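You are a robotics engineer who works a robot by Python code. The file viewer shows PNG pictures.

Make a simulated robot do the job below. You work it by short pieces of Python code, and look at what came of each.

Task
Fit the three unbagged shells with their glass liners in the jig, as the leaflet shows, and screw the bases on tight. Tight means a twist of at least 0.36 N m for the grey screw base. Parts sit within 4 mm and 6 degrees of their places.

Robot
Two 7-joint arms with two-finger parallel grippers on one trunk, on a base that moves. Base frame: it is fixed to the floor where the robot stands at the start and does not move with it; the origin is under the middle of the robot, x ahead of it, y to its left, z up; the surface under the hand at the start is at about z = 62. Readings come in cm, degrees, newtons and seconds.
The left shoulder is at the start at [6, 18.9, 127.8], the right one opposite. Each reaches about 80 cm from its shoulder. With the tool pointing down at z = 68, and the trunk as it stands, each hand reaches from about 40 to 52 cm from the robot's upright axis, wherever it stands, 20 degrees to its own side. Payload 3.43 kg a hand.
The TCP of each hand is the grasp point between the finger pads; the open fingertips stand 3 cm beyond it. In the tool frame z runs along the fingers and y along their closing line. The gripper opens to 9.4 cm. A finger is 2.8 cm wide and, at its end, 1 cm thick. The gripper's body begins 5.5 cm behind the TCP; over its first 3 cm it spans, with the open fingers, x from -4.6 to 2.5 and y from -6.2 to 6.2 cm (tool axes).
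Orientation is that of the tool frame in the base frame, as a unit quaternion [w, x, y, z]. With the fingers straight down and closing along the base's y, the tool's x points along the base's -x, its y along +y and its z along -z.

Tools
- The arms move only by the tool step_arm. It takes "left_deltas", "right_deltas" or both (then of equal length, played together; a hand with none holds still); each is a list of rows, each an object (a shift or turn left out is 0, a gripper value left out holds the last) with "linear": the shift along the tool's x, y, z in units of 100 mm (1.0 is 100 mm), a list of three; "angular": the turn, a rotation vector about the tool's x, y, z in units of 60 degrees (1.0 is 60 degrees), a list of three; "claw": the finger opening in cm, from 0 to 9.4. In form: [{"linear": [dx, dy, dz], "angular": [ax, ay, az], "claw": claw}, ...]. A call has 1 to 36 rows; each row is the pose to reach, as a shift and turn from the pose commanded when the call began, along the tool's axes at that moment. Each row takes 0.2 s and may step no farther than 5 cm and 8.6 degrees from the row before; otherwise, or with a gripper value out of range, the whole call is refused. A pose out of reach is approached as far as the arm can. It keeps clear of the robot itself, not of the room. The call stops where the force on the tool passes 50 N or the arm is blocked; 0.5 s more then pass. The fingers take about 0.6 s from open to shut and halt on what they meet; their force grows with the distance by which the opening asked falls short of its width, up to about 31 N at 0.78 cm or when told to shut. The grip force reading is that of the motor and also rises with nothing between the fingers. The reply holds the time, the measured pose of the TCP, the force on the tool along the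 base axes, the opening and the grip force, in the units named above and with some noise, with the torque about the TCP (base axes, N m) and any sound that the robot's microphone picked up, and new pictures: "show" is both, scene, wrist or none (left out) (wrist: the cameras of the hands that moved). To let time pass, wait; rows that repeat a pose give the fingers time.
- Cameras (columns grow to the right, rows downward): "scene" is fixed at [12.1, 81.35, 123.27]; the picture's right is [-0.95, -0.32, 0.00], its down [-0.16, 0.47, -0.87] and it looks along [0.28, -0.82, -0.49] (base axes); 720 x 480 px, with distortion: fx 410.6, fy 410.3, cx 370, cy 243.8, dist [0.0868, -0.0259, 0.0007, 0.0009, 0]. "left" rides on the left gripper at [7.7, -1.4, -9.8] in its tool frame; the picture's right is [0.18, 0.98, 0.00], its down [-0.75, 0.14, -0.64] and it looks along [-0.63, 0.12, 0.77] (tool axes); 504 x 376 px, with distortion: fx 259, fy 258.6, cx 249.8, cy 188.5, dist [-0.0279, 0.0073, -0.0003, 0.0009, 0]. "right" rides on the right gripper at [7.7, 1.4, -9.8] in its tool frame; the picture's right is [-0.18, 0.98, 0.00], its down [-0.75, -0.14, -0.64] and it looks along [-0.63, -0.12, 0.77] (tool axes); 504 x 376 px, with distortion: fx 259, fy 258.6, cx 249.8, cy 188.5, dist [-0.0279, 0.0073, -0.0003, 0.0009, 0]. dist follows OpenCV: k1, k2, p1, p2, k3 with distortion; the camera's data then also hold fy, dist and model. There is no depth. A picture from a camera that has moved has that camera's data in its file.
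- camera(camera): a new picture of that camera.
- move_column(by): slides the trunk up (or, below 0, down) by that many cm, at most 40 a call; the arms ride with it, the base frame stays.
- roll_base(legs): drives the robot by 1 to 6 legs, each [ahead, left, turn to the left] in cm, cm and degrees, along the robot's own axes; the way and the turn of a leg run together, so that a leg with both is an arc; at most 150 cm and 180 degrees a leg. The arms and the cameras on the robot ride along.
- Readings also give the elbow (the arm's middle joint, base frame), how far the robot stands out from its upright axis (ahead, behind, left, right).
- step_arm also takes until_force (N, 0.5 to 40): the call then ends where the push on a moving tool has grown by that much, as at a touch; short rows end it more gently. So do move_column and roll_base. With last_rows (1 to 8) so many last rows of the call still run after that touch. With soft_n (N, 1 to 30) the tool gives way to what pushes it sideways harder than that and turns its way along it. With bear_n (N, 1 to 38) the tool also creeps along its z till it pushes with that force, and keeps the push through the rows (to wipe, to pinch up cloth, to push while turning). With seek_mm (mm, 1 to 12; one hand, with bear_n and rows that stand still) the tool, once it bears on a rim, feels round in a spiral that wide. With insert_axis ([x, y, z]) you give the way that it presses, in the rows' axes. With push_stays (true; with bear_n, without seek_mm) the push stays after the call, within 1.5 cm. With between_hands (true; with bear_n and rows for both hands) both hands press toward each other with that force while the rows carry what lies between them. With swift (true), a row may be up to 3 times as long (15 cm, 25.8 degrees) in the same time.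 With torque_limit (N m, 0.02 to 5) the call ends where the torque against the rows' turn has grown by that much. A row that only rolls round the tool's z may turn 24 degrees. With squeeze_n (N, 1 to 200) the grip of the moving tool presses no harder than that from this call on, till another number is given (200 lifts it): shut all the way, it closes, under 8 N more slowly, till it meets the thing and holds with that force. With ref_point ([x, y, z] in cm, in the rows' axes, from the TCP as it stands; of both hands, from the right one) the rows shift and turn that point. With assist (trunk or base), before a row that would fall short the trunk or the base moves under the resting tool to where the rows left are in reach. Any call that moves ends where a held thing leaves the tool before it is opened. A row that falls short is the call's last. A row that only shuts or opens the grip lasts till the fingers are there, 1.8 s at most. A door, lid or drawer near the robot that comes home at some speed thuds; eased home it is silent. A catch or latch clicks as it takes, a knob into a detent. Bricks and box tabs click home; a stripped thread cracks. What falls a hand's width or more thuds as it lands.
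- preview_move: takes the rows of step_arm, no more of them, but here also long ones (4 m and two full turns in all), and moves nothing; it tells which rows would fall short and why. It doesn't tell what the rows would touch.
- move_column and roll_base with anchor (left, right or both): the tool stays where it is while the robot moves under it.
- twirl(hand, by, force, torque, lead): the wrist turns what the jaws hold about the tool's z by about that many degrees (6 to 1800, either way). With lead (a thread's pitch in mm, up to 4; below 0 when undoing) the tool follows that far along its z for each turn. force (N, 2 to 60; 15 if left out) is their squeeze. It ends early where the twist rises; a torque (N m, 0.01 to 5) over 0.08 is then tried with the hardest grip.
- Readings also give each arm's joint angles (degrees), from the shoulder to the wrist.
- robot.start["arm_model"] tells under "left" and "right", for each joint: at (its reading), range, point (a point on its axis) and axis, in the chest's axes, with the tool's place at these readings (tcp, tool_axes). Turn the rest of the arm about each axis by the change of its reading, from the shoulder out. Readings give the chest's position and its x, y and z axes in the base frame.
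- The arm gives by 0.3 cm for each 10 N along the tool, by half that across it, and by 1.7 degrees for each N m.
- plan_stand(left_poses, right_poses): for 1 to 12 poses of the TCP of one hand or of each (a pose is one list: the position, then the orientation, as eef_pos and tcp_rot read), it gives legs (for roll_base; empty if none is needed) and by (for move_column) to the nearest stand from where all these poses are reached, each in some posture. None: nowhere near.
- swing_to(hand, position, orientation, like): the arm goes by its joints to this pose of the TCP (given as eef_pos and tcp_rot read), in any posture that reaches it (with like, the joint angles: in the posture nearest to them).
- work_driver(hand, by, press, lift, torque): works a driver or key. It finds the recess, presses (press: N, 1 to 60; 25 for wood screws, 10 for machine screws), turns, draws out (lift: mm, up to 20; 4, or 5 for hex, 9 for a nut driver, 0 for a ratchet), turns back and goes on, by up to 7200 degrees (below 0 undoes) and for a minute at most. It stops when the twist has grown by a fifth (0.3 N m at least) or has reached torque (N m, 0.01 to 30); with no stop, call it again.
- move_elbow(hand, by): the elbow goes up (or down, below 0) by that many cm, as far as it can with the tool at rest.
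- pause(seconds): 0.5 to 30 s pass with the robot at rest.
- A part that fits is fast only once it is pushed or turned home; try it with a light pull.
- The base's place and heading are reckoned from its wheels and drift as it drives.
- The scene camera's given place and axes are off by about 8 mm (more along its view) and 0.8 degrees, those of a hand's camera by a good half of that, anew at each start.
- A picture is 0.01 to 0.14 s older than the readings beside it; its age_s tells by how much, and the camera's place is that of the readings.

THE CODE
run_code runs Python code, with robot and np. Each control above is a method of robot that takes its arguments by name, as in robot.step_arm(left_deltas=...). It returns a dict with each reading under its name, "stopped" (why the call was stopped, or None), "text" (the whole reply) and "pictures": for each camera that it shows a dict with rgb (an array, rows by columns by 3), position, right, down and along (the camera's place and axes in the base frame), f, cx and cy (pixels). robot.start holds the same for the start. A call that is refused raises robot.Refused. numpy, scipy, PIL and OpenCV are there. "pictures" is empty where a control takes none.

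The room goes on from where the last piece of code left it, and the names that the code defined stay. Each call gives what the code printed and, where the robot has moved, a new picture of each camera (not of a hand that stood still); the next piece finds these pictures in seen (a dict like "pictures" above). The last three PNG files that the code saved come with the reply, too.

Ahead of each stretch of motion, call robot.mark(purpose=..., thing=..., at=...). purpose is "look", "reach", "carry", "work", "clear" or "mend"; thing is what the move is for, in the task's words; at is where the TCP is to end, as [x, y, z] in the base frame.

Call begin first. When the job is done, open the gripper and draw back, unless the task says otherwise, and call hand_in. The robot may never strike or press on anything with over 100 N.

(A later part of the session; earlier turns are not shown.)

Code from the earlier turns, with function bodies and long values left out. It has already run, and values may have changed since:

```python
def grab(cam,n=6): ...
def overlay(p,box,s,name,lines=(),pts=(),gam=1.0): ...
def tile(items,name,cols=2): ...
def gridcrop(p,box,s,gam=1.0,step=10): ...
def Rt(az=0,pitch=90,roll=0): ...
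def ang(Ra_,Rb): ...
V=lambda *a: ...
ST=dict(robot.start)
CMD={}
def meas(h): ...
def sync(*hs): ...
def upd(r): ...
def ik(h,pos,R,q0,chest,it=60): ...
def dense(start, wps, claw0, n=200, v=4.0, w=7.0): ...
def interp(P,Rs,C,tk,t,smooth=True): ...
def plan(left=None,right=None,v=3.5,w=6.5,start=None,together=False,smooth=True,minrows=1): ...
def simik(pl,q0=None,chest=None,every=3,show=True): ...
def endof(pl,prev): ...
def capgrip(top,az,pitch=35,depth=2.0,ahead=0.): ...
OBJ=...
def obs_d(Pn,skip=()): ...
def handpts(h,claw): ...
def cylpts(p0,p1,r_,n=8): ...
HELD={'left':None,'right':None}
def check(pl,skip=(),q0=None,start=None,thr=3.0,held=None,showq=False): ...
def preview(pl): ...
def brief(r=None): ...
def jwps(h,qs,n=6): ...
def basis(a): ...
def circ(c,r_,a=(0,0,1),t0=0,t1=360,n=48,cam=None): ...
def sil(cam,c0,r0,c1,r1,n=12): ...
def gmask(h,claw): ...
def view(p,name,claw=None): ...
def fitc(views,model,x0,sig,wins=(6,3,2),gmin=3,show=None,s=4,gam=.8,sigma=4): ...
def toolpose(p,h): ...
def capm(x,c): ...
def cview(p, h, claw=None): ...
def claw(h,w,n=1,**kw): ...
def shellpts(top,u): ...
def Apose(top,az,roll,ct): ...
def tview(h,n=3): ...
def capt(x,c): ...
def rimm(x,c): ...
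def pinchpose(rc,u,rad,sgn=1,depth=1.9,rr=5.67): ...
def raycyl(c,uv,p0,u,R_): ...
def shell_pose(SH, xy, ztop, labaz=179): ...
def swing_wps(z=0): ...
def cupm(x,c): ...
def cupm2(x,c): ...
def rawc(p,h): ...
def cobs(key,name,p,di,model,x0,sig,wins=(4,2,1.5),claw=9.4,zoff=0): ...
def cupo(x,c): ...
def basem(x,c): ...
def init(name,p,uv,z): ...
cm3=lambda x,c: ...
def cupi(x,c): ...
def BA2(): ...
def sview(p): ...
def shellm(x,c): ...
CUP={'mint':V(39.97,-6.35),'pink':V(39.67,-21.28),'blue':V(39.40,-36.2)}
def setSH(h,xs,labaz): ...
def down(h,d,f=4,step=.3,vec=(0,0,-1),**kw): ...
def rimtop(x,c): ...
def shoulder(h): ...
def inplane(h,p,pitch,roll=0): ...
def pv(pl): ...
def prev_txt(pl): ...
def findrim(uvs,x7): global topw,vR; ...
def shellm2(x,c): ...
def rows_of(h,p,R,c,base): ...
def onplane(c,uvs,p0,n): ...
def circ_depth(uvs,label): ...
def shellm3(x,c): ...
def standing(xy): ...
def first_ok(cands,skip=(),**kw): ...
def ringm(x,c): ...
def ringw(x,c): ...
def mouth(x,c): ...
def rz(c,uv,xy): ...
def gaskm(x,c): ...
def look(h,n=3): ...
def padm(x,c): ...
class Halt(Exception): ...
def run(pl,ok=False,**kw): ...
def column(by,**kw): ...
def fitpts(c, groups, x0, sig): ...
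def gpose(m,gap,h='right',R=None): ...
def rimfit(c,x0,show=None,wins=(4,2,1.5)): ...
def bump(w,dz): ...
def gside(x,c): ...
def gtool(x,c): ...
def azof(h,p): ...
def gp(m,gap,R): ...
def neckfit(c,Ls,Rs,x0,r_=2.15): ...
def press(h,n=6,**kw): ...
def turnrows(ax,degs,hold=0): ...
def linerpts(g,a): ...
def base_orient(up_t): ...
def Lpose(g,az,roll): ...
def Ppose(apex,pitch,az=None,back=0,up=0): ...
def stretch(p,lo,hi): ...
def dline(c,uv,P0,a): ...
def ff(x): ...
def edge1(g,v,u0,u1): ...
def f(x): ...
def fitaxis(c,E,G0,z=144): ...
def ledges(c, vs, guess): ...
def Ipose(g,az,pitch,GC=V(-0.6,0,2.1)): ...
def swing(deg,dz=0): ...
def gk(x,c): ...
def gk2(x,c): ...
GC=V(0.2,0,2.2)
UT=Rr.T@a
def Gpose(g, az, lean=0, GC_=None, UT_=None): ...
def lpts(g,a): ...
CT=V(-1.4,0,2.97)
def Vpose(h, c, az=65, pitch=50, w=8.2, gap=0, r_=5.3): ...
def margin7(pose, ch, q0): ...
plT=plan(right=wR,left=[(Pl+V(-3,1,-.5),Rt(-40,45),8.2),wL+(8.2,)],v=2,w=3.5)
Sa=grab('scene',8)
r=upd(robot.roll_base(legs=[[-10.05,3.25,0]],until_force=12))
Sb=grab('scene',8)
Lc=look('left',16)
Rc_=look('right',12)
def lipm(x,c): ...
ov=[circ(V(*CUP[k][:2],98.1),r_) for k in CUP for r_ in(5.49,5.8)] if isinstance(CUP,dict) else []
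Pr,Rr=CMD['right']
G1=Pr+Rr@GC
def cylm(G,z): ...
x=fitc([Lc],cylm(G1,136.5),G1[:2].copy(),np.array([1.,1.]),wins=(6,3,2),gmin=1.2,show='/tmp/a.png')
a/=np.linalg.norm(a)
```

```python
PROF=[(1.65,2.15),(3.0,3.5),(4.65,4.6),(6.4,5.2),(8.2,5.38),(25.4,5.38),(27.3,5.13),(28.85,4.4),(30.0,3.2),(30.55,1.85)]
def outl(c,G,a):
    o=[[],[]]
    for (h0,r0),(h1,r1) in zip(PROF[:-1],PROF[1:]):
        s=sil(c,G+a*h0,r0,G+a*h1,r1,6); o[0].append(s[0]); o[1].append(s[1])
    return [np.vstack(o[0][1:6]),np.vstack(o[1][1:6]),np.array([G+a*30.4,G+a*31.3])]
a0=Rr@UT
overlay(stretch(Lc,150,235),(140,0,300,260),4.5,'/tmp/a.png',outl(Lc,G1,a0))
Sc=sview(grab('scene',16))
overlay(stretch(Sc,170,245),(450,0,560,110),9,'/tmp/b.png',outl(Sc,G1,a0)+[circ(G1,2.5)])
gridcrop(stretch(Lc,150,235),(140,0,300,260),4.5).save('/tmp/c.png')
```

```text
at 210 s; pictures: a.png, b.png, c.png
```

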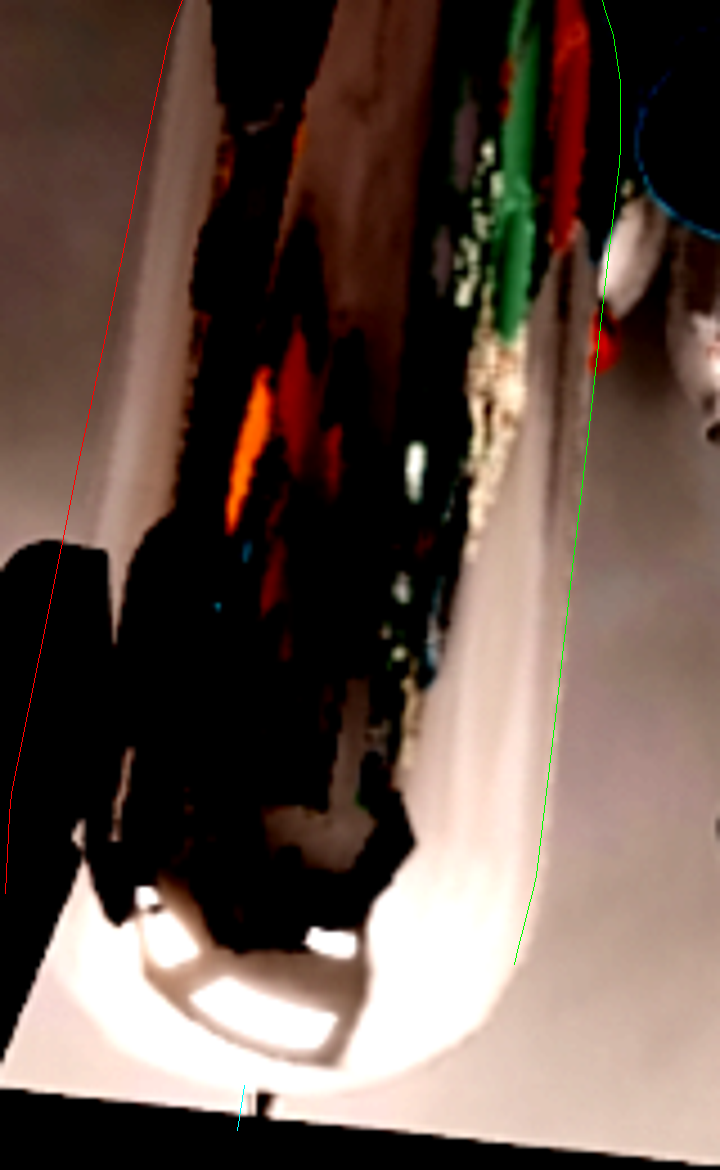

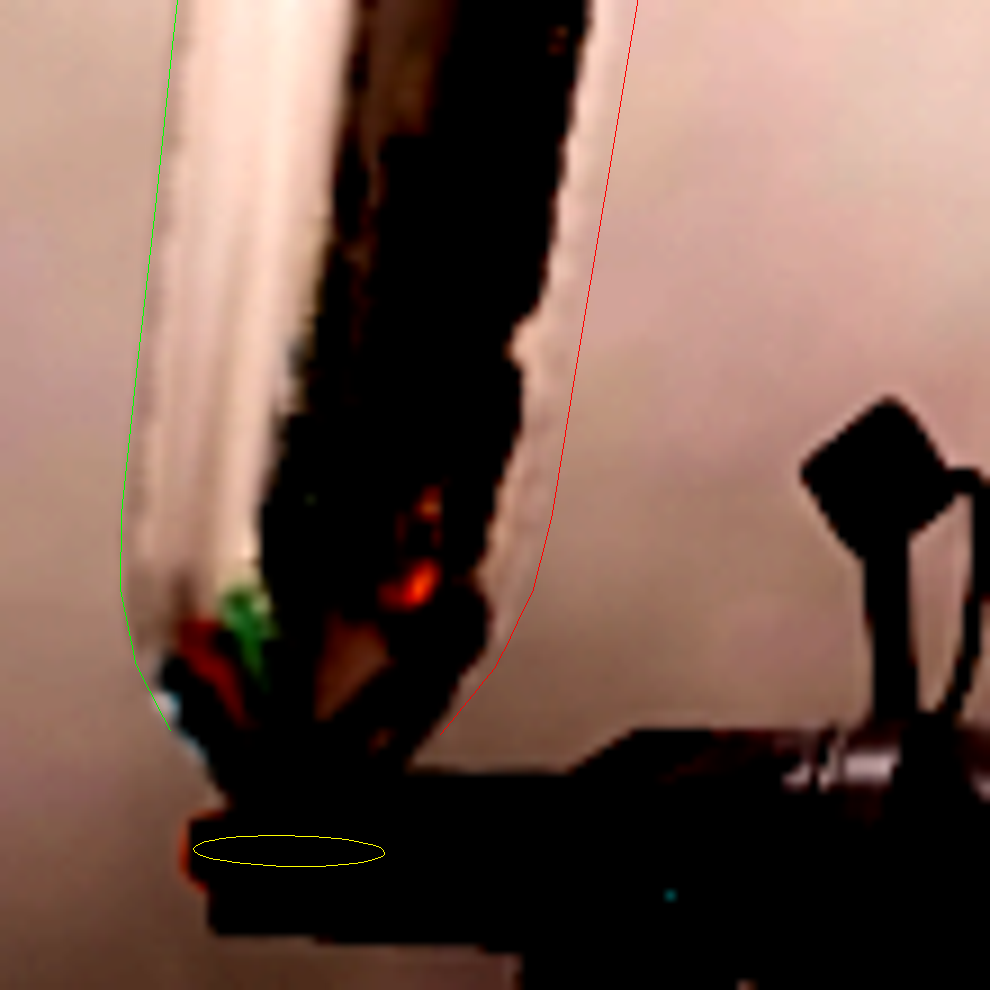

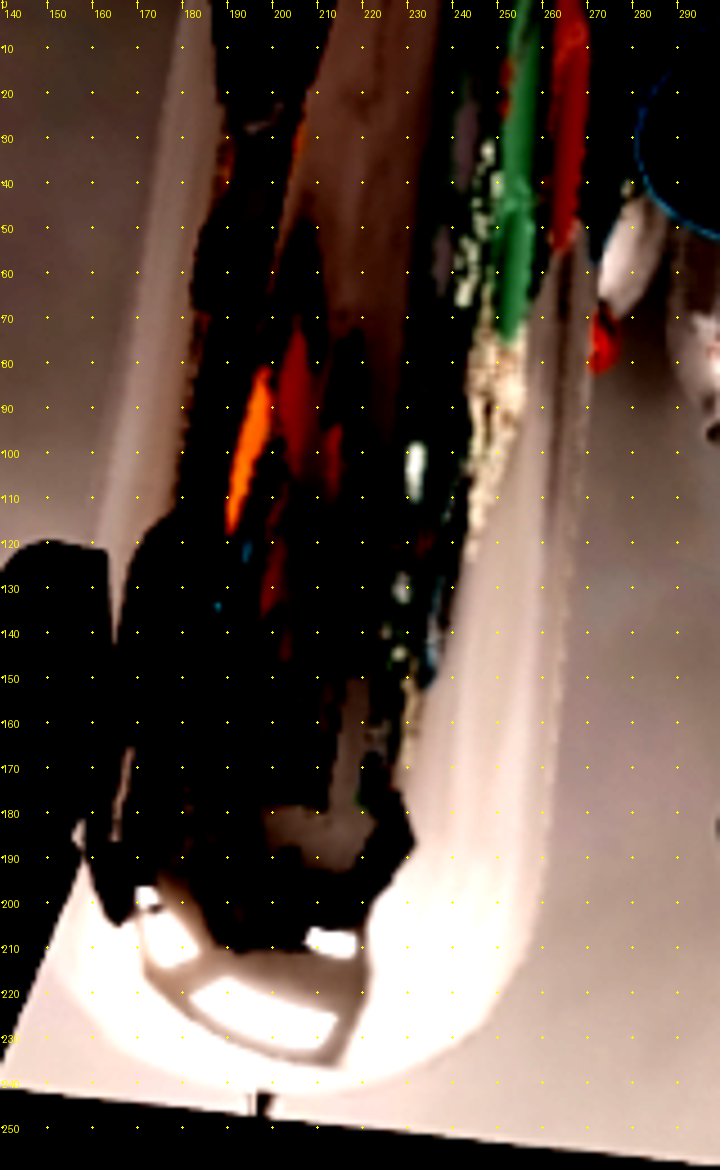

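```python
Tpre=tview('right',8)
r=column(-37.3)
Rd=look('right',10); Ld=look('left',12); Sd=sview(grab('scene',16))
Pr,Rr=CMD['right']; G1=Pr+Rr@GC; a0=Rr@UT; print(G1,a0)
overlay(stretch(Sd,120,245),(410,110,560,290),6,'/tmp/b.png',outl(Sd,G1,a0)+[circ(G1,2.5),np.array([V(18.2,y,62) for y in np.linspace(-60,0,20)]),circ(V(23,-29,62),2.5)])
overlay(Rd,(0,0,504,376),2.6,'/tmp/a.png',[np.array([V(18.2,y,62) for y in np.linspace(-45,-10,20)]),circ(V(23,-29,62),2.5),circ(V(25.25,-18.75,63.1),2.5),circ(V(27,-40.25,62.7),1.95)])
```

```text
t 215.2 stopped None
  left [ 17.45 -17.25  96.23] dcmd [0. 0. 0.] 0.0deg F [0.1, 0.5, 0.4] T [0.0, 0.04, -0.04] w 8.27 0.1 q [-7, 10, 0, 122, 57, 41, -101]
  right [ 18.12 -28.63  68.67] dcmd [0. 0. 0.] 0.0deg F [0.3, -0.1, -4.7] T [-0.01, 0.07, -0.01] w 4.95 30.0 q [-40, 48, 67, 75, 52, -94, -172]
  > stops so far: 1
[ 20.28 -29.08  68.76] [ 0. -0.  1.]
at 215 s; pictures: scene, right, left, b.png, a.png
```

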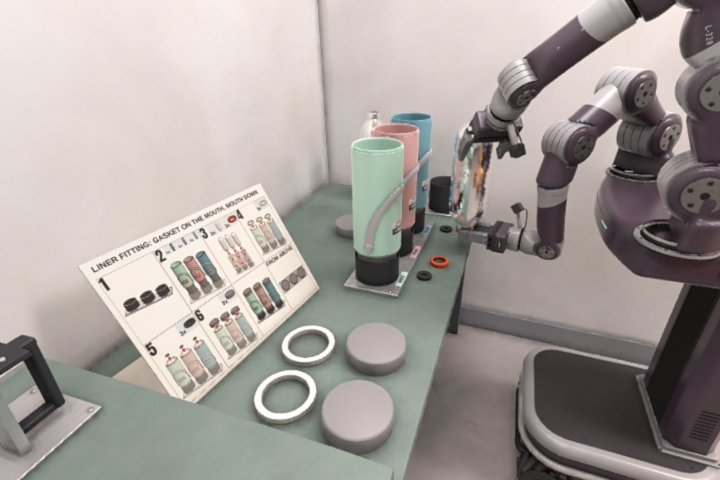

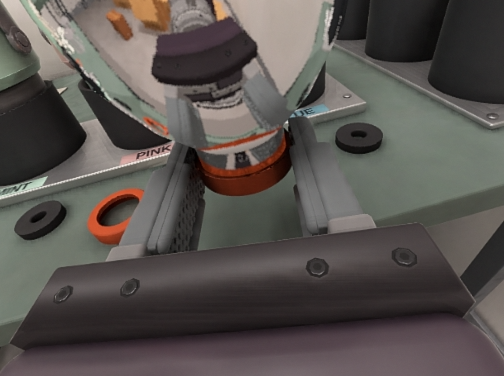

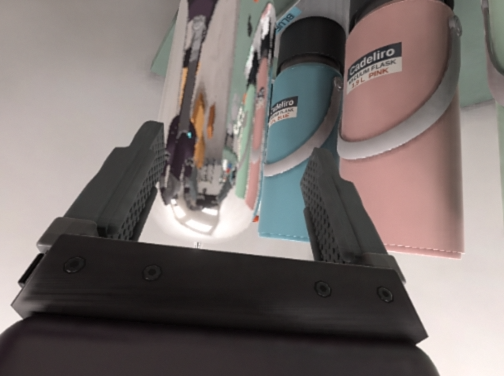

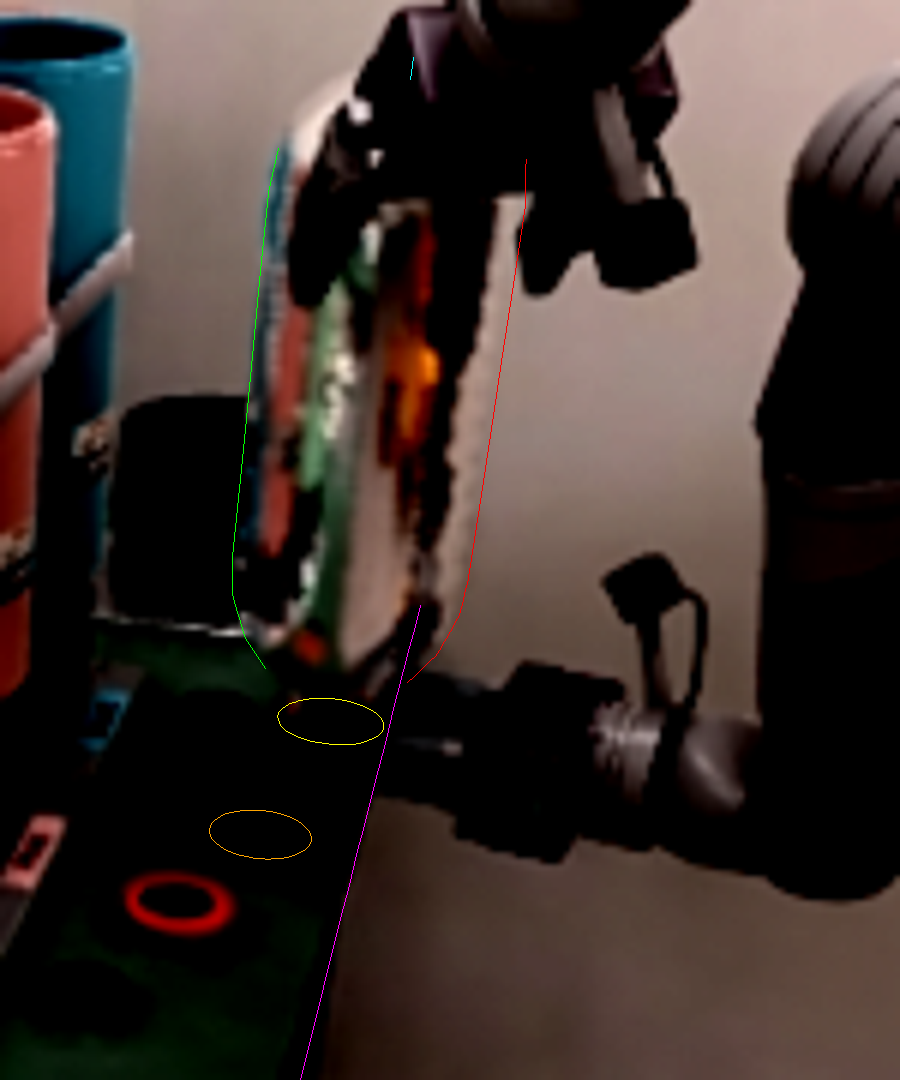

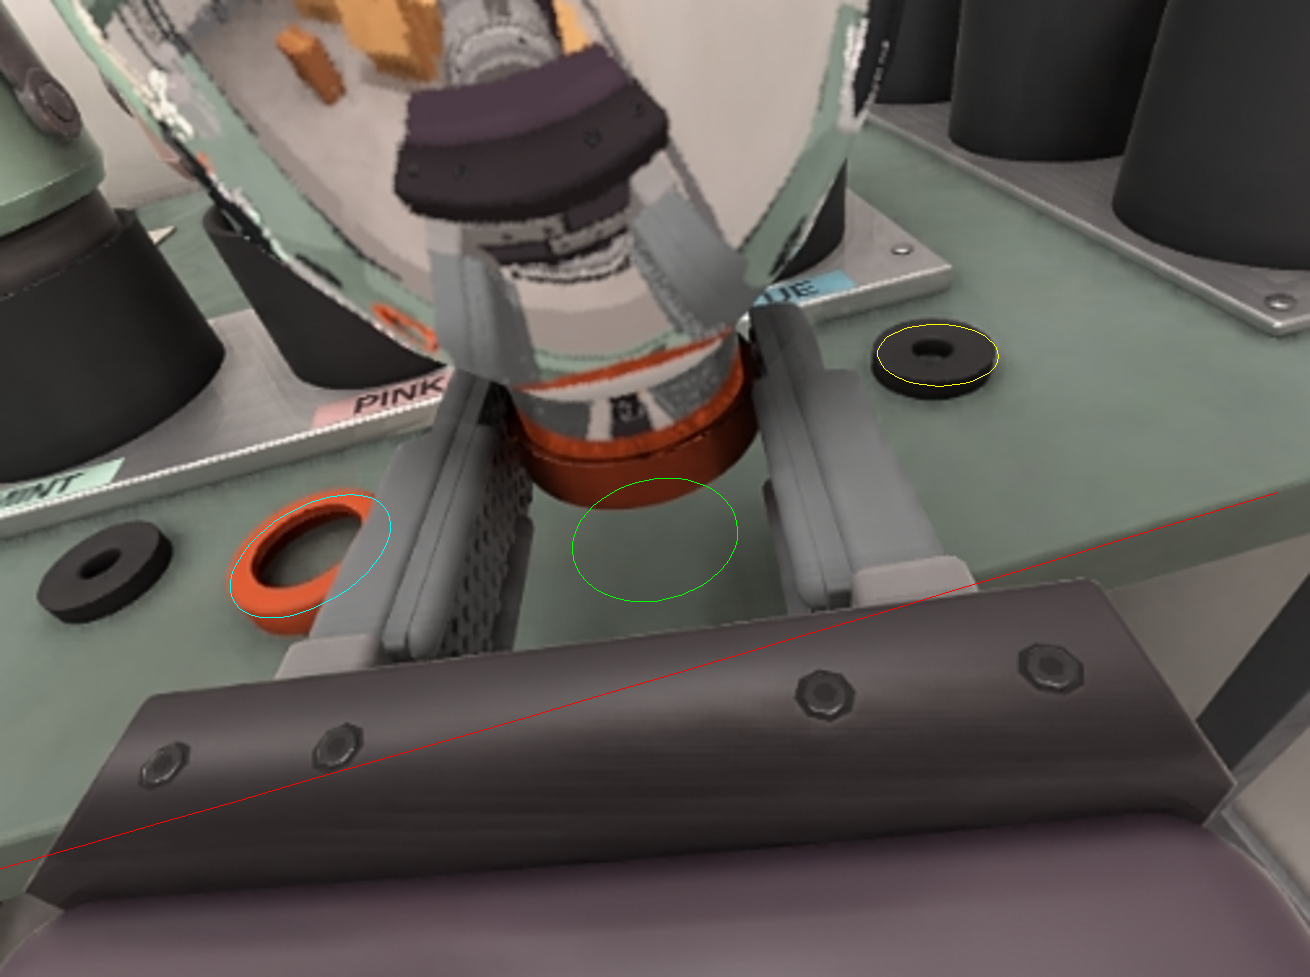

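```python
SP=V(23,-29,0)
gB=SP+V(0,0,64.6)
pl=plan(right=[Gpose(SP+V(-.7,0,66.8),-12),Gpose(gB,-12)],left=[Vpose('left',SP+V(0,0,88.6),gap=4.5)],v=1.2,w=3)
check(pl,skip=('table',)); t=prev_txt(pl); print(t[:200])
if 'every row' in t:
    robot.mark(purpose='carry',thing='glass liner (stand it on its gasket)',at=[20.8,-28.5,63.5])
    r=run(pl)
    r=down('right',1.8,3,.2)
Rd=look('right',10); Ld=look('left',16); Sd=sview(grab('scene',16))
Pr,Rr=CMD['right']; G1=Pr+Rr@GC; a0=Rr@UT; print(G1,a0)
overlay(Sd,(410,110,560,290),6,'/tmp/b.png',outl(Sd,G1,a0)+[circ(G1,2.5)],gam=.8)
overlay(stretch(Ld,90,235),(130,0,330,260),4.2,'/tmp/a.png',outl(Ld,G1,a0))
```

```text
rows 8 ikerr {'left': [0.0, 0.0], 'right': [0.0, 0.0]} near {('Lhand', 'Rheld'): (2.7, 7)}
every row is in reach
t 217.8 stopped None
  left [ 20.43 -18.78  89.76] dcmd [ 0.08  0.03 -0.22] 0.2deg F [0.5, -0.5, 0.6] T [0.0, 0.0, 0.02] w 8.27 0.0 q [-9, 19, 4, 118, 70, 34, -115]
  right [ 20.86 -28.59  64.42] dcmd [ 0.02 -0.05 -0.08] 0.4deg F [-0.3, -0.2, -4.5] T [0.01, 0.08, 0.02] w 4.95 30.1 q [-37, 66, 51, 74, 48, -95, -173]
  > left joints allow a turn about the tool's z of: [60.0, -280.0]
  > right joints allow a turn about the tool's z of: [350.0, 0.0]
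  > stops so far: 1
t 219.5 stopped stopped in row 6 (right hand): the force on the tool changed by as much as was asked; the commanded pose now lies on the row's line, as far along as the tool got
  left [ 20.44 -18.78  89.75] dcmd [ 0.01  0.   -0.01] 0.0deg F [0.2, 0.6, -0.1] T [0.03, -0.04, -0.02] w 8.27 0.0 q [-9, 19, 4, 118, 70, 34, -115]
  right [ 20.86 -28.57  63.72] dcmd [0.   0.02 1.1 ] 0.2deg F [-0.1, 0.2, -4.1] T [-0.02, 0.12, 0.0] w 4.95 30.3 q [-37, 68, 50, 73, 48, -95, -172]
  > right joints allow a turn about the tool's z of: [350.0, 0.0]
  > stops so far: 1
  > stopped in row 6 (right hand): the force on the tool changed by as much as was asked; the commanded pose now lies on the row's line, as far along as the tool got
[ 23.02 -29.02  63.82] [-0.  0.  1.]
at 220 s; pictures: scene, right, left, b.png, a.png
```

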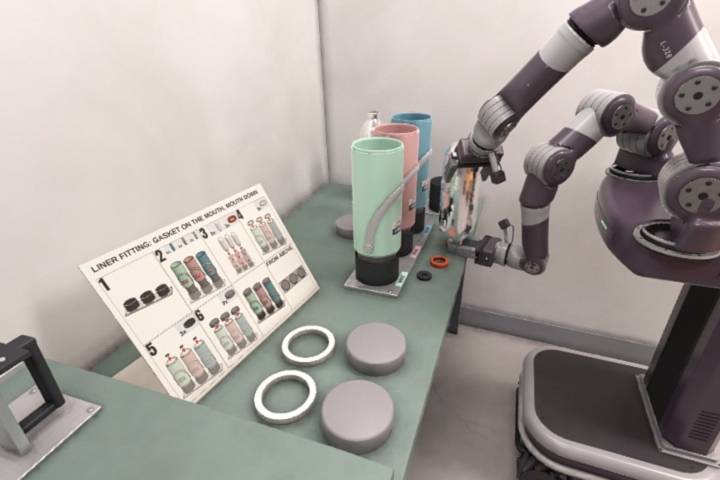

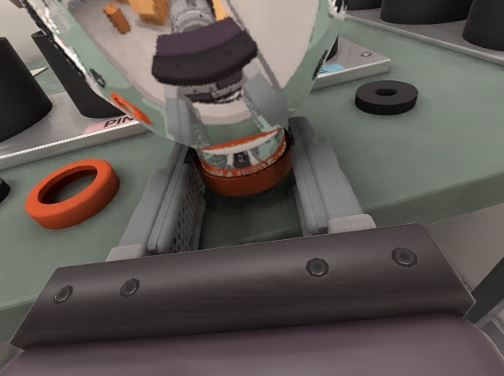

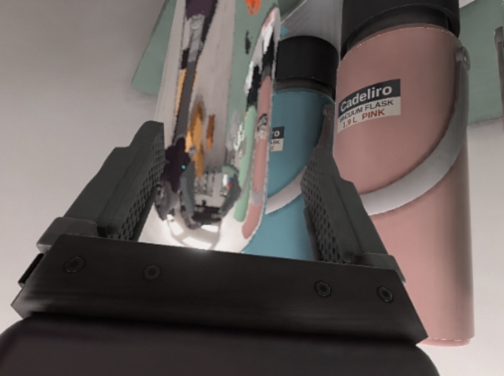

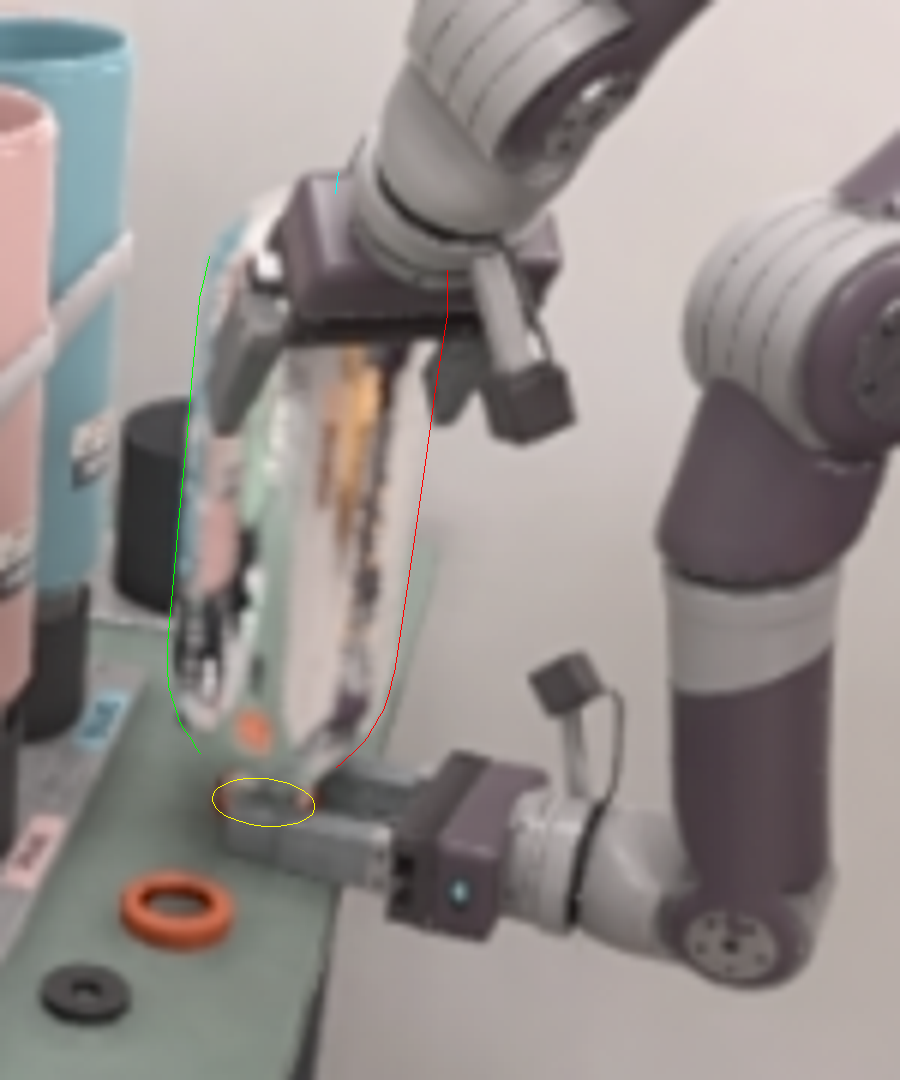

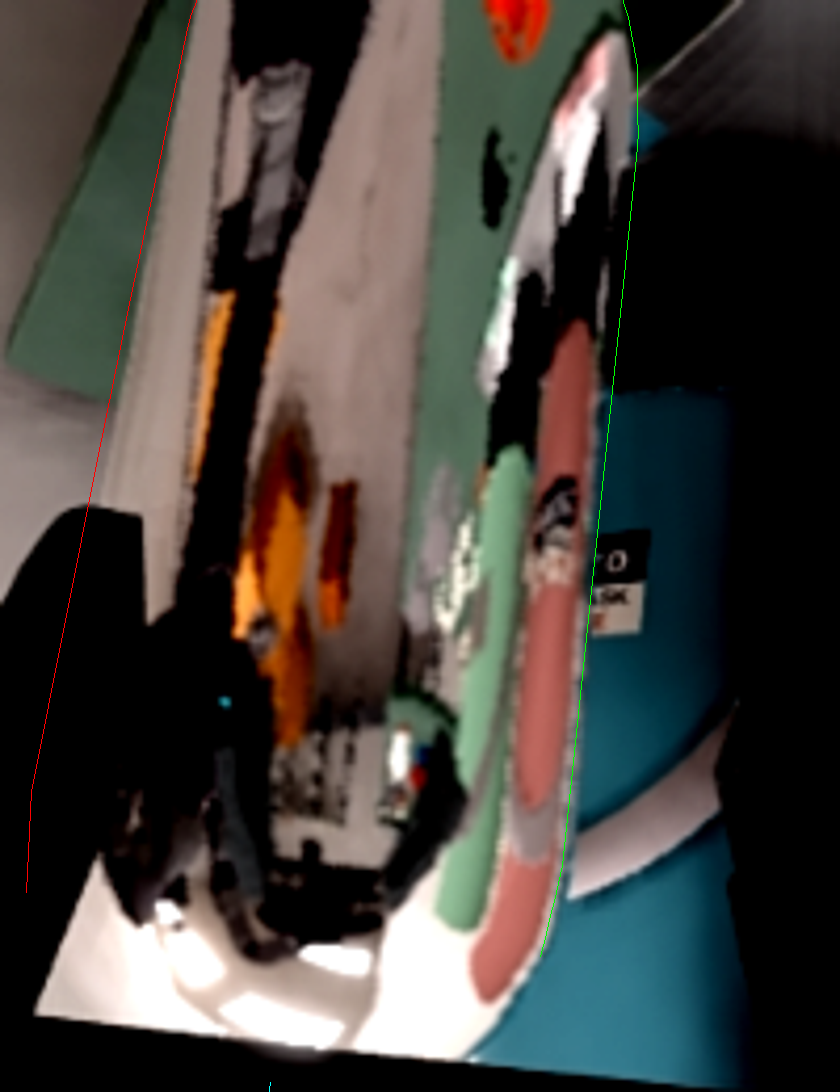

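```python
robot.mark(purpose='clear',thing='glass liner (let it stand)',at=[20.9,-28.6,63.8])
Pr,Rr=CMD['right']
r=run({'right':(np.array([Pr+V(0,0,.03)]*4),np.array([Rr]*4),np.full(4,8.6))})
print([l for l in r['text'].split('\n') if 'heard' in l or 'sound' in l])
Rd=look('right',10); Ld=look('left',16); Sd=sview(grab('scene',16))
G1=V(23.02,-29.02,62.7); a0=V(0,0,1)
overlay(Sd,(410,110,560,290),6,'/tmp/b.png',outl(Sd,G1,a0)+[circ(G1,2.5)],gam=.8)
overlay(stretch(Ld,90,235),(130,0,330,260),4.2,'/tmp/a.png',outl(Ld,G1,a0))
```

```text
t 221.3 stopped None
  left [ 20.38 -18.78  89.79] dcmd [-0.05  0.    0.03] 0.0deg F [0.3, 0.5, -1.1] T [0.01, 0.01, -0.02] w 8.27 0.1 q [-9, 19, 4, 118, 70, 34, -115]
  right [ 20.84 -28.56  63.74] dcmd [-0.02  0.01 -0.01] 0.1deg F [-0.7, -0.8, 2.2] T [0.13, -0.03, 0.0] w 8.55 0.2 q [-37, 68, 50, 73, 48, -95, -172]
  > left_mean force: [0.06, -0.06, -0.04]
  > right_mean force: [0.01, -0.16, 0.86]
  > right joints allow a turn about the tool's z of: [350.0, 0.0]
  > stops so far: 1
[]
at 221 s; pictures: scene, right, b.png, a.png
```

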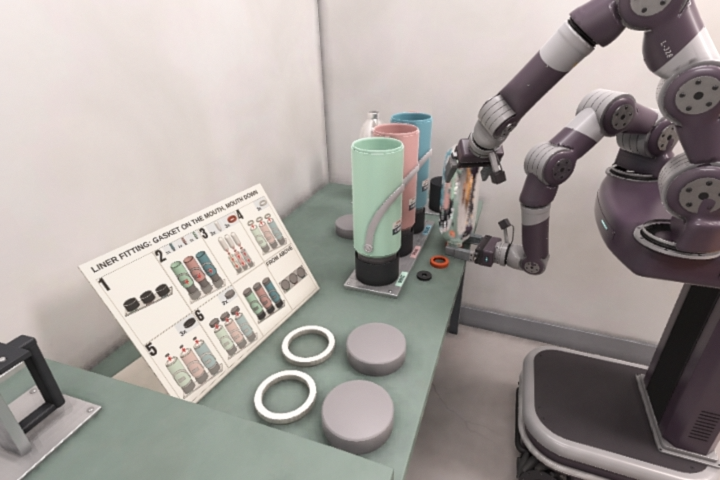

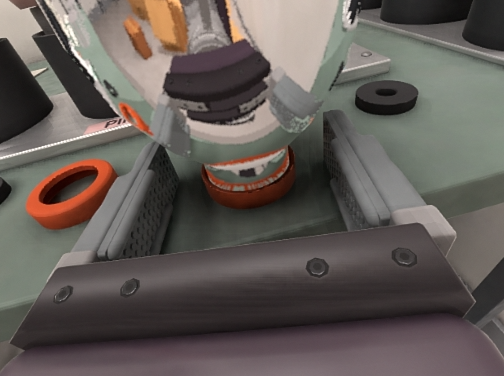

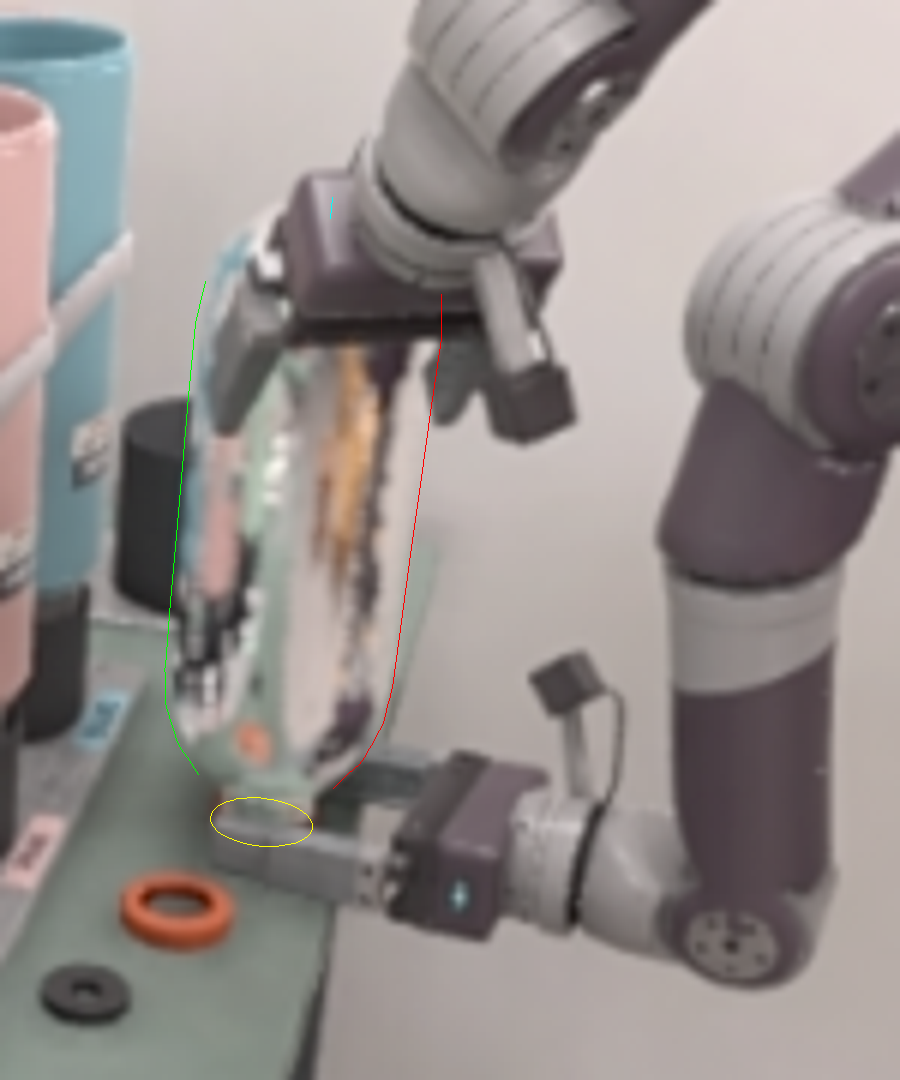

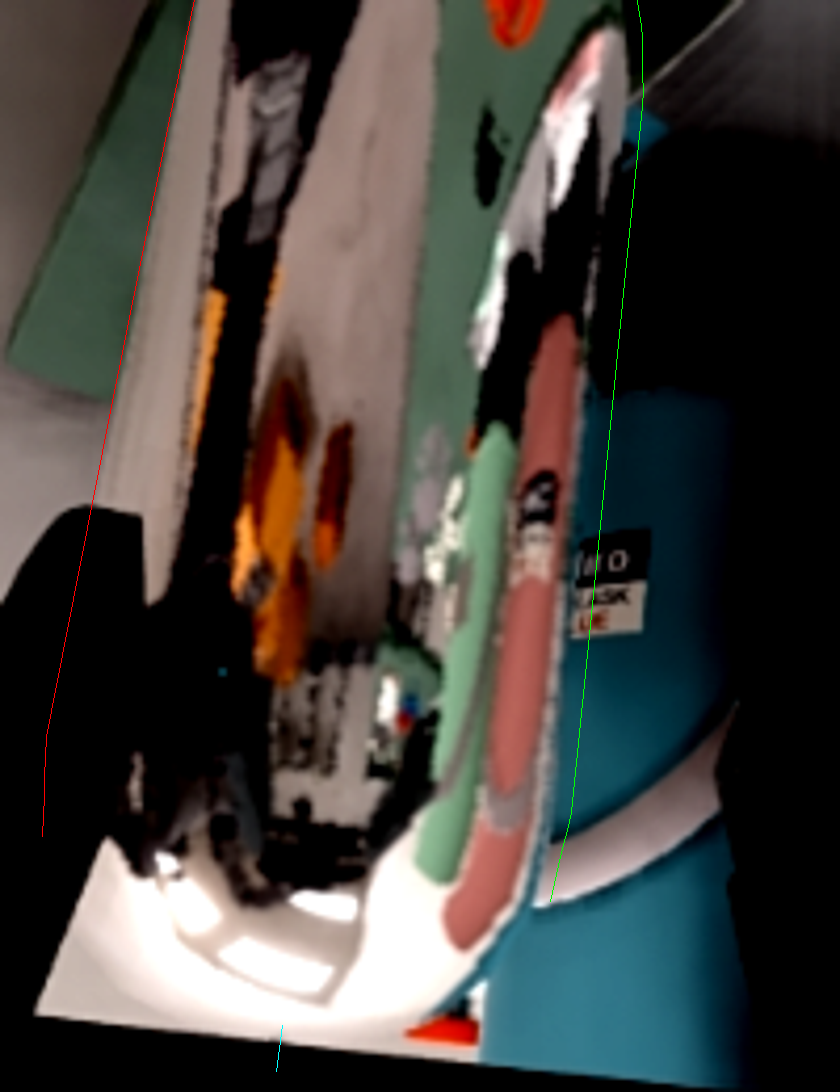

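```python
def standm(x,c):
    G=V(x[0],x[1],x[2]); a=V(0,0,1)
    if c['name']=='right': return [circ(G-a*.6,2.55,a,-65,65,24,cam=c)]+sil(c,G-a*.4,2.57,G+a*.4,2.57,6)
    s=sil(c,G+a*10,5.38,G+a*25,5.38,30); return s
xs=fitc([Rd,Ld],standm,V(22.8,-29.3,62.7),V(1,1,.05),wins=(5,3,2),gmin=2,show='/tmp/a.png')
def VposeR(h,c,az=65,pitch=50,w=8.2,gap=0,r_=5.3,up=False):
    a_=-az if h=='left' else az; R=Rt(a_,pitch,-180 if up else 0); d=V(np.cos(np.radians(a_)),np.sin(np.radians(a_)),0)
    s=1 if h=='left' else -1; ct=V(1.4,0,2.97) if up else CT
    return (np.array(c,float)-d*np.sqrt(r_**2-(w/2+.05)**2)-R@ct+V(0,s*gap,0),R)
ch=np.array(ST['chest position']); print(ch)
for nm,c,dz in(('stand',(23,-29,88.8),0),('blue hi',(39,-36.4,126),42),('blue lo',(39,-36.4,98.5),42),('blue lo2',(39,-36.4,98.5),20),('pink hi',(39.3,-21.5,126),42),('mint hi',(39.6,-6.6,126),42)):
    s=nm
    q,ep,er=ik('left',*VposeR('left',c),ST['left_joint angles'],ch+V(0,0,dz),80); s+=' | L %s %.1f'%(q.round(0).astype(int),er)
    for q0 in([0,30,10,100,-107,-38,-128],[0,30,10,100,70,38,55]):
        q,ep,er=ik('right',*VposeR('right',c,up=True),q0,ch+V(0,0,dz),80); s+=' | R %s %.1f'%(q.round(0).astype(int),er)
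    print(s)
```

```text
fit [ 23.13 -29.56  62.51] n 66 med 0.61 px
[-25.34 -20.33  96.46]
stand | L [ -16   22    3  115   70   31 -108] 0.0 | R [  13   18    9  113 -122  -48 -121] 0.0 | R [ 13  18   9 113  58  48  59] 0.0
blue hi | L [-19  59  -8  69  47  39 -78] 0.0 | R [  17   55   -2   69 -133  -61 -106] 0.0 | R [16 55 -7 79 49 55 70] 3.0
blue lo | L [-19 100  -8  43  63  31 -97] 0.0 | R [  17   94   -1   44 -125  -51 -120] 0.0 | R [17 94 -1 44 55 51 60] 0.0
blue lo2 | L [-19  64  -6  69  53  35 -86] 0.0 | R [  17   59    0   69 -130  -57 -112] 0.0 | R [ 16  65 -12  77  50  55  67] 0.8
pink hi | L [ -3  53  -5  78  52  46 -97] 0.0 | R [   0   51   -1   76 -128  -48  -99] 0.0 | R [ 0 51  0 76 52 48 81] 0.0
mint hi | L [  13   56   -8   77   49   55 -107] 1.9 | R [ -16   57   -4   69 -132  -41  -81] 0.0 | R [-16  57  -4  68  48  41  99] 0.0
at 221 s; pictures: a.png
```

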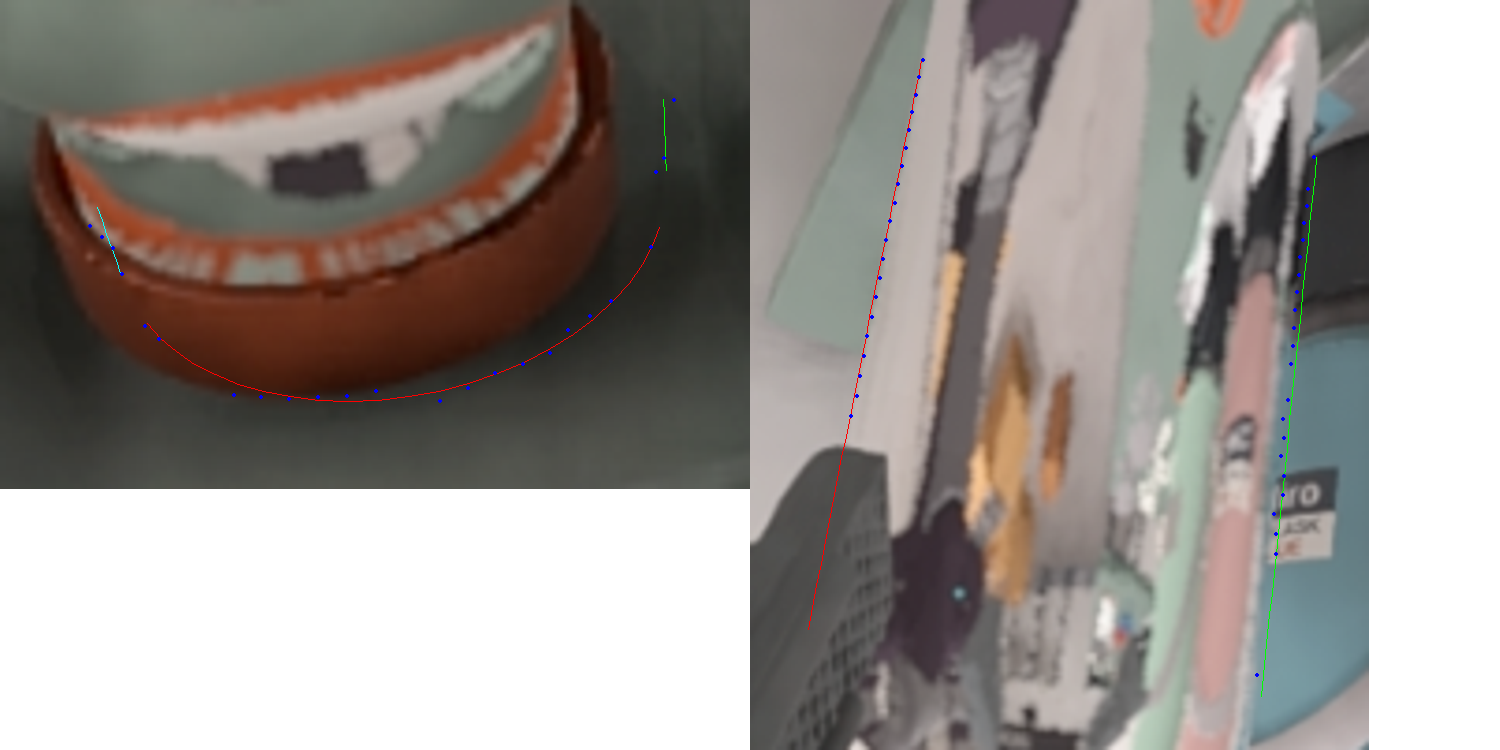

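```python
xg_=fitc([Rd],standm,V(23.0,-29.0,62.7),V(1,1,.03),wins=(4,2,1.5),gmin=2,show='/tmp/b.png')
g=Ld['rgb'].astype(float).mean(2)
for v in(20,50,80,100): 
    print(v,np.round(g[v,150:182]).astype(int))
gridcrop(Ld,(140,0,300,260),4.5,gam=.8).save('/tmp/a.png')
```

```text
fit [ 23.16 -29.1   62.69] n 35 med 0.06 px
20 [121 121 120 120 119 118 110  96  93  96 108 117 117 117 116 116 116 117 117 117 116 115 126 157 162 162 162 162 163 162 163 160]
50 [128 128 129 128 128 128 128 128 127 126 125 125 125 124 124 124 133 153 156 158 162 163 164 164 165 166 168 168 158 137 136 151]
80 [129 128 128 128 128 128 127 127 126 124 131 155 157 155 158 164 167 168 169 171 172 172 172 172 170 163 154 157 168 169 163 136]
100 [146 144 145 147 147 146 150 164 164 162 166 172 174 172 172 175 177 178 177 177 176 175 170 151 142 154 169 152 107  57  62  73]
at 221 s; pictures: b.png, a.png
```

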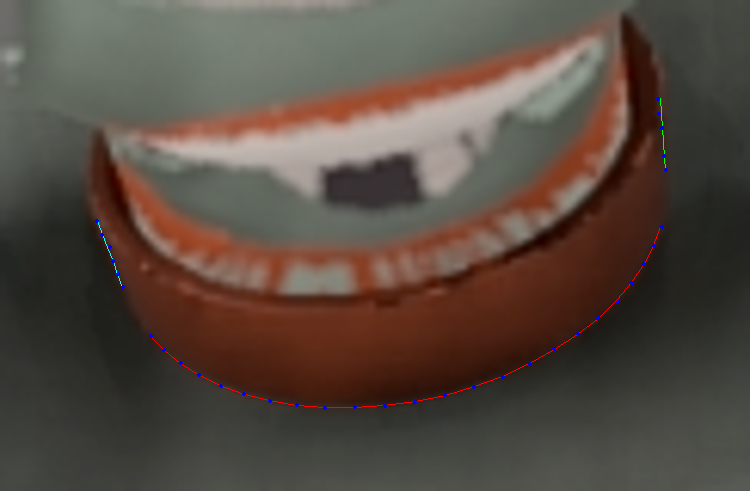

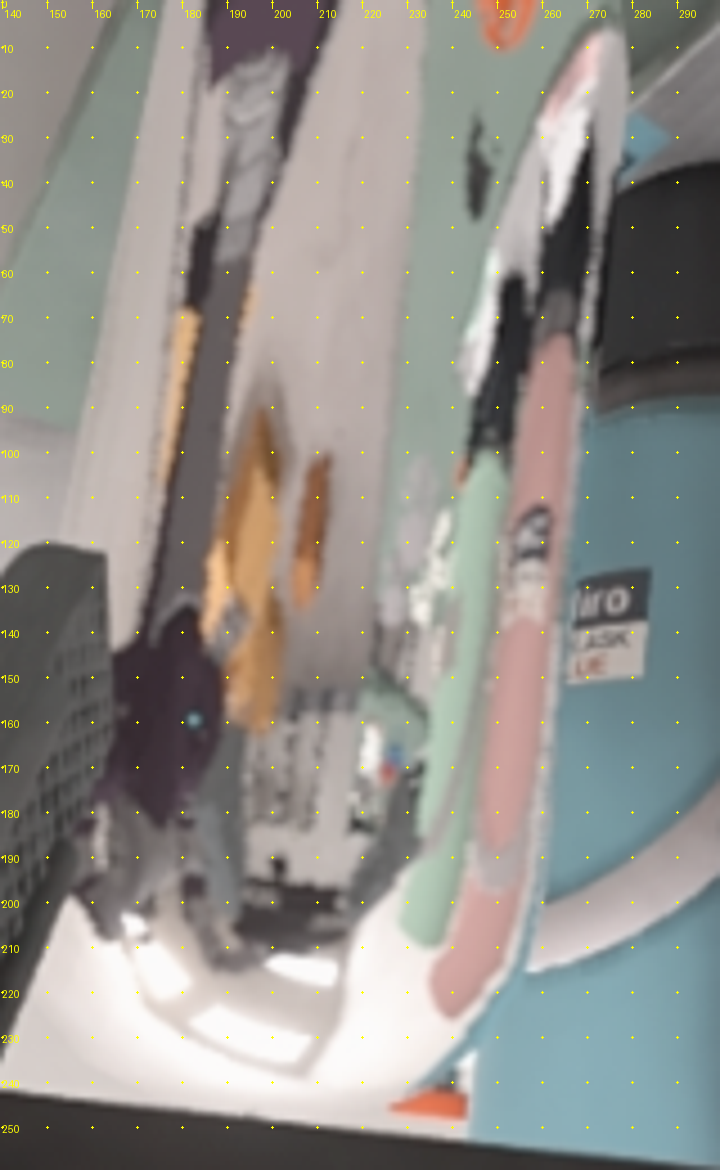

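```python
G1=xg_.copy()
a=fitaxis(Ld,[(172.3,20),(166.3,50),(160.5,80),(156.5,100),(279,20),(276.5,45),(273,80),(266.3,135),(264.8,150),(260,198)],G1,z=89)
TOP=G1+a*26.3; print(TOP)
OBJ['stand']=[(TOP[0],TOP[1],5.5,69,89.5),(TOP[0],TOP[1],4.6,66.5,91.5),(TOP[0],TOP[1],2,91,94),(G1[0],G1[1],2.6,62,65),(G1[0],G1[1],3.7,65,67)]
HELD['right']=None
Pr,Rr=CMD['right']; cV=V(TOP[0],TOP[1],88.9)
pre=VposeR('right',cV,gap=3.5,up=True)
w=[(Pr-Rr[:,2]*5+V(0,0,.5),Rr),(V(12.5,-29.5,68),Rt(2,8,-172)),(V(12.5,-35,79),Rt(25,25,-168)),(V(16,-41,89),Rt(50,42,-176)),pre+(8.2,)]
plR=plan(right=w,v=3,w=6); check(plR,showq=2,skip=('table',)); print(prev_txt(plR)[:400])
```

```text
top [ 23.3  -30.52] [ 0.03  0.01 -0.02 -0.02 -0.28 -0.19 -0.08 -0.02  0.03  0.17]
[ 23.3  -30.52  88.95]
right 0 [ 20. -28.  64.] [ -38.   70.   47.   77.   50.  -96. -170.] 0.0 0.0
right 2 [ 15. -28.  65.] [ -47.   67.   50.   84.   59.  -98. -163.] 0.0 0.0
right 4 [ 13. -29.  67.] [ -40.   58.   58.   96.   41. -107. -153.] 0.0 0.0
right 6 [ 12. -31.  72.] [ -19.   38.   69.  105.    9. -107. -164.] 0.0 0.0
right 8 [ 12. -34.  77.] [   6.   -3.   84.  109.  -25.  -77. -172.] 0.0 0.0
right 10 [ 13. -36.  81.] [  20.   -9.   68.  119.  -49.  -61. -167.] 0.0 0.0
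right 12 [ 14. -39.  85.] [  28.   -6.   48.  122.  -75.  -52. -155.] 0.0 0.0
right 14 [ 15. -41.  88.] [  29.    0.   33.  119.  -99.  -49. -139.] 0.0 0.0
right 16 [ 17. -41.  90.] [  26.    6.   26.  113. -114.  -50. -129.] 0.0 0.0
right 18 [ 20. -40.  90.] [  21.   13.   21.  104. -126.  -53. -122.] 0.0 0.0
right 19 [ 21. -40.  90.] [  20.   14.   20.  102. -127.  -54. -121.] 0.0 0.0
rows 20 ikerr {'right': [0.0, 0.0]} near {('right', 'hand', 'stand'): (0.6, 0), ('right', 'arm', 'chest'): (-2.3, 6), ('right', 'hand', 'chest'): (-2.1, 6)}
right hand would fall short: row 7, 8, 9, 10, 11, 12, 13, 14, 15, 16, 17, 18, 19, 20 (row 7: the arm would meet the robot's body; short by 1.3 cm and 3.0 degrees; another posture of the arm reaches the last pose; with assist the r
at 221 s; pictures: scene
```

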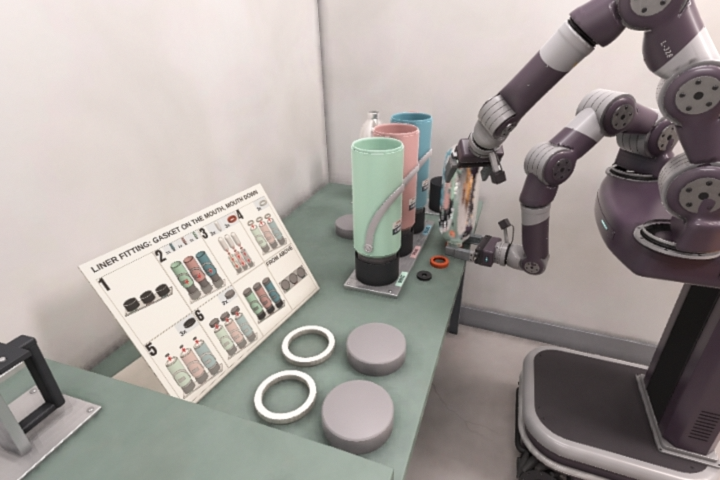

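```python
for e in[(172.3,20),(156.5,100),(279,20),(276.5,45),(273,80),(266.3,135),(264.8,150),(260,198)]: print(e,np.round(dline(Ld,e,G1,a),2))
def tipp(az,pitch,d,z,roll=-180,c=None):
    c=V(23.2,-29.6,0) if c is None else c
    R=Rt(az,pitch,roll); u=V(np.cos(np.radians(az)),np.sin(np.radians(az)),0)
    return (V(c[0],c[1],z)-u*d-R@V(0,0,3),R)
OBJ['stand']=[(23.25,-30.3,5.5,78,89.5),(23.2,-29.7,5.5,69,78),(23.2,-29.4,4.6,66.5,69),(23.3,-30.5,4.6,89,91.5),(23.3,-30.5,2,91,94),(G1[0],G1[1],2.6,62,65),(G1[0],G1[1],3.7,65,67)]
cV=V(23.3,-30.3,88.9); pre=VposeR('right',cV,gap=3.5,up=True)
cands=[]
for p1,p2,a2,a3 in((12,32,0,25),(15,38,-5,20),(12,30,8,32),(18,42,0,25)):
    cands.append(dict(right=[tipp(-12,p1,2.5,64.2),tipp(a2,p2,5.8,67.5,-170),tipp(a3,47,7,77,-165),tipp(50,50,7.5,86,-175),pre+(8.2,)]))
for c in cands:
    pl=plan(**c,v=3,w=6); check(pl,skip=('table',)); print(prev_txt(pl)[:260])
```

```text
(172.3, 20) [-5.41 10.12]
(156.5, 100) [-5.36 18.26]
(279, 20) [5.1  6.86]
(276.5, 45) [5.19 9.78]
(273, 80) [ 5.3  13.69]
(266.3, 135) [ 5.36 19.45]
(264.8, 150) [ 5.41 20.96]
(260, 198) [ 5.55 25.59]
rows 21 ikerr {'right': [0.0, 0.0]} near {('right', 'hand', 'stand'): (0.7, 0), ('right', 'hand', 'chest'): (2.0, 4), ('right', 'arm', 'chest'): (1.8, 4)}
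every row is in reach
rows 22 ikerr {'right': [0.0, 0.0]} near {('right', 'hand', 'stand'): (0.6, 1)}
every row is in reach
rows 20 ikerr {'right': [0.0, 0.0]} near {('right', 'hand', 'stand'): (0.7, 0), ('right', 'hand', 'chest'): (1.8, 4), ('right', 'arm', 'chest'): (1.6, 4)}
every row is in reach
rows 21 ikerr {'right': [0.0, 0.0]} near {('right', 'hand', 'stand'): (0.6, 1)}
every row is in reach
at 221 s; pictures: scene
```

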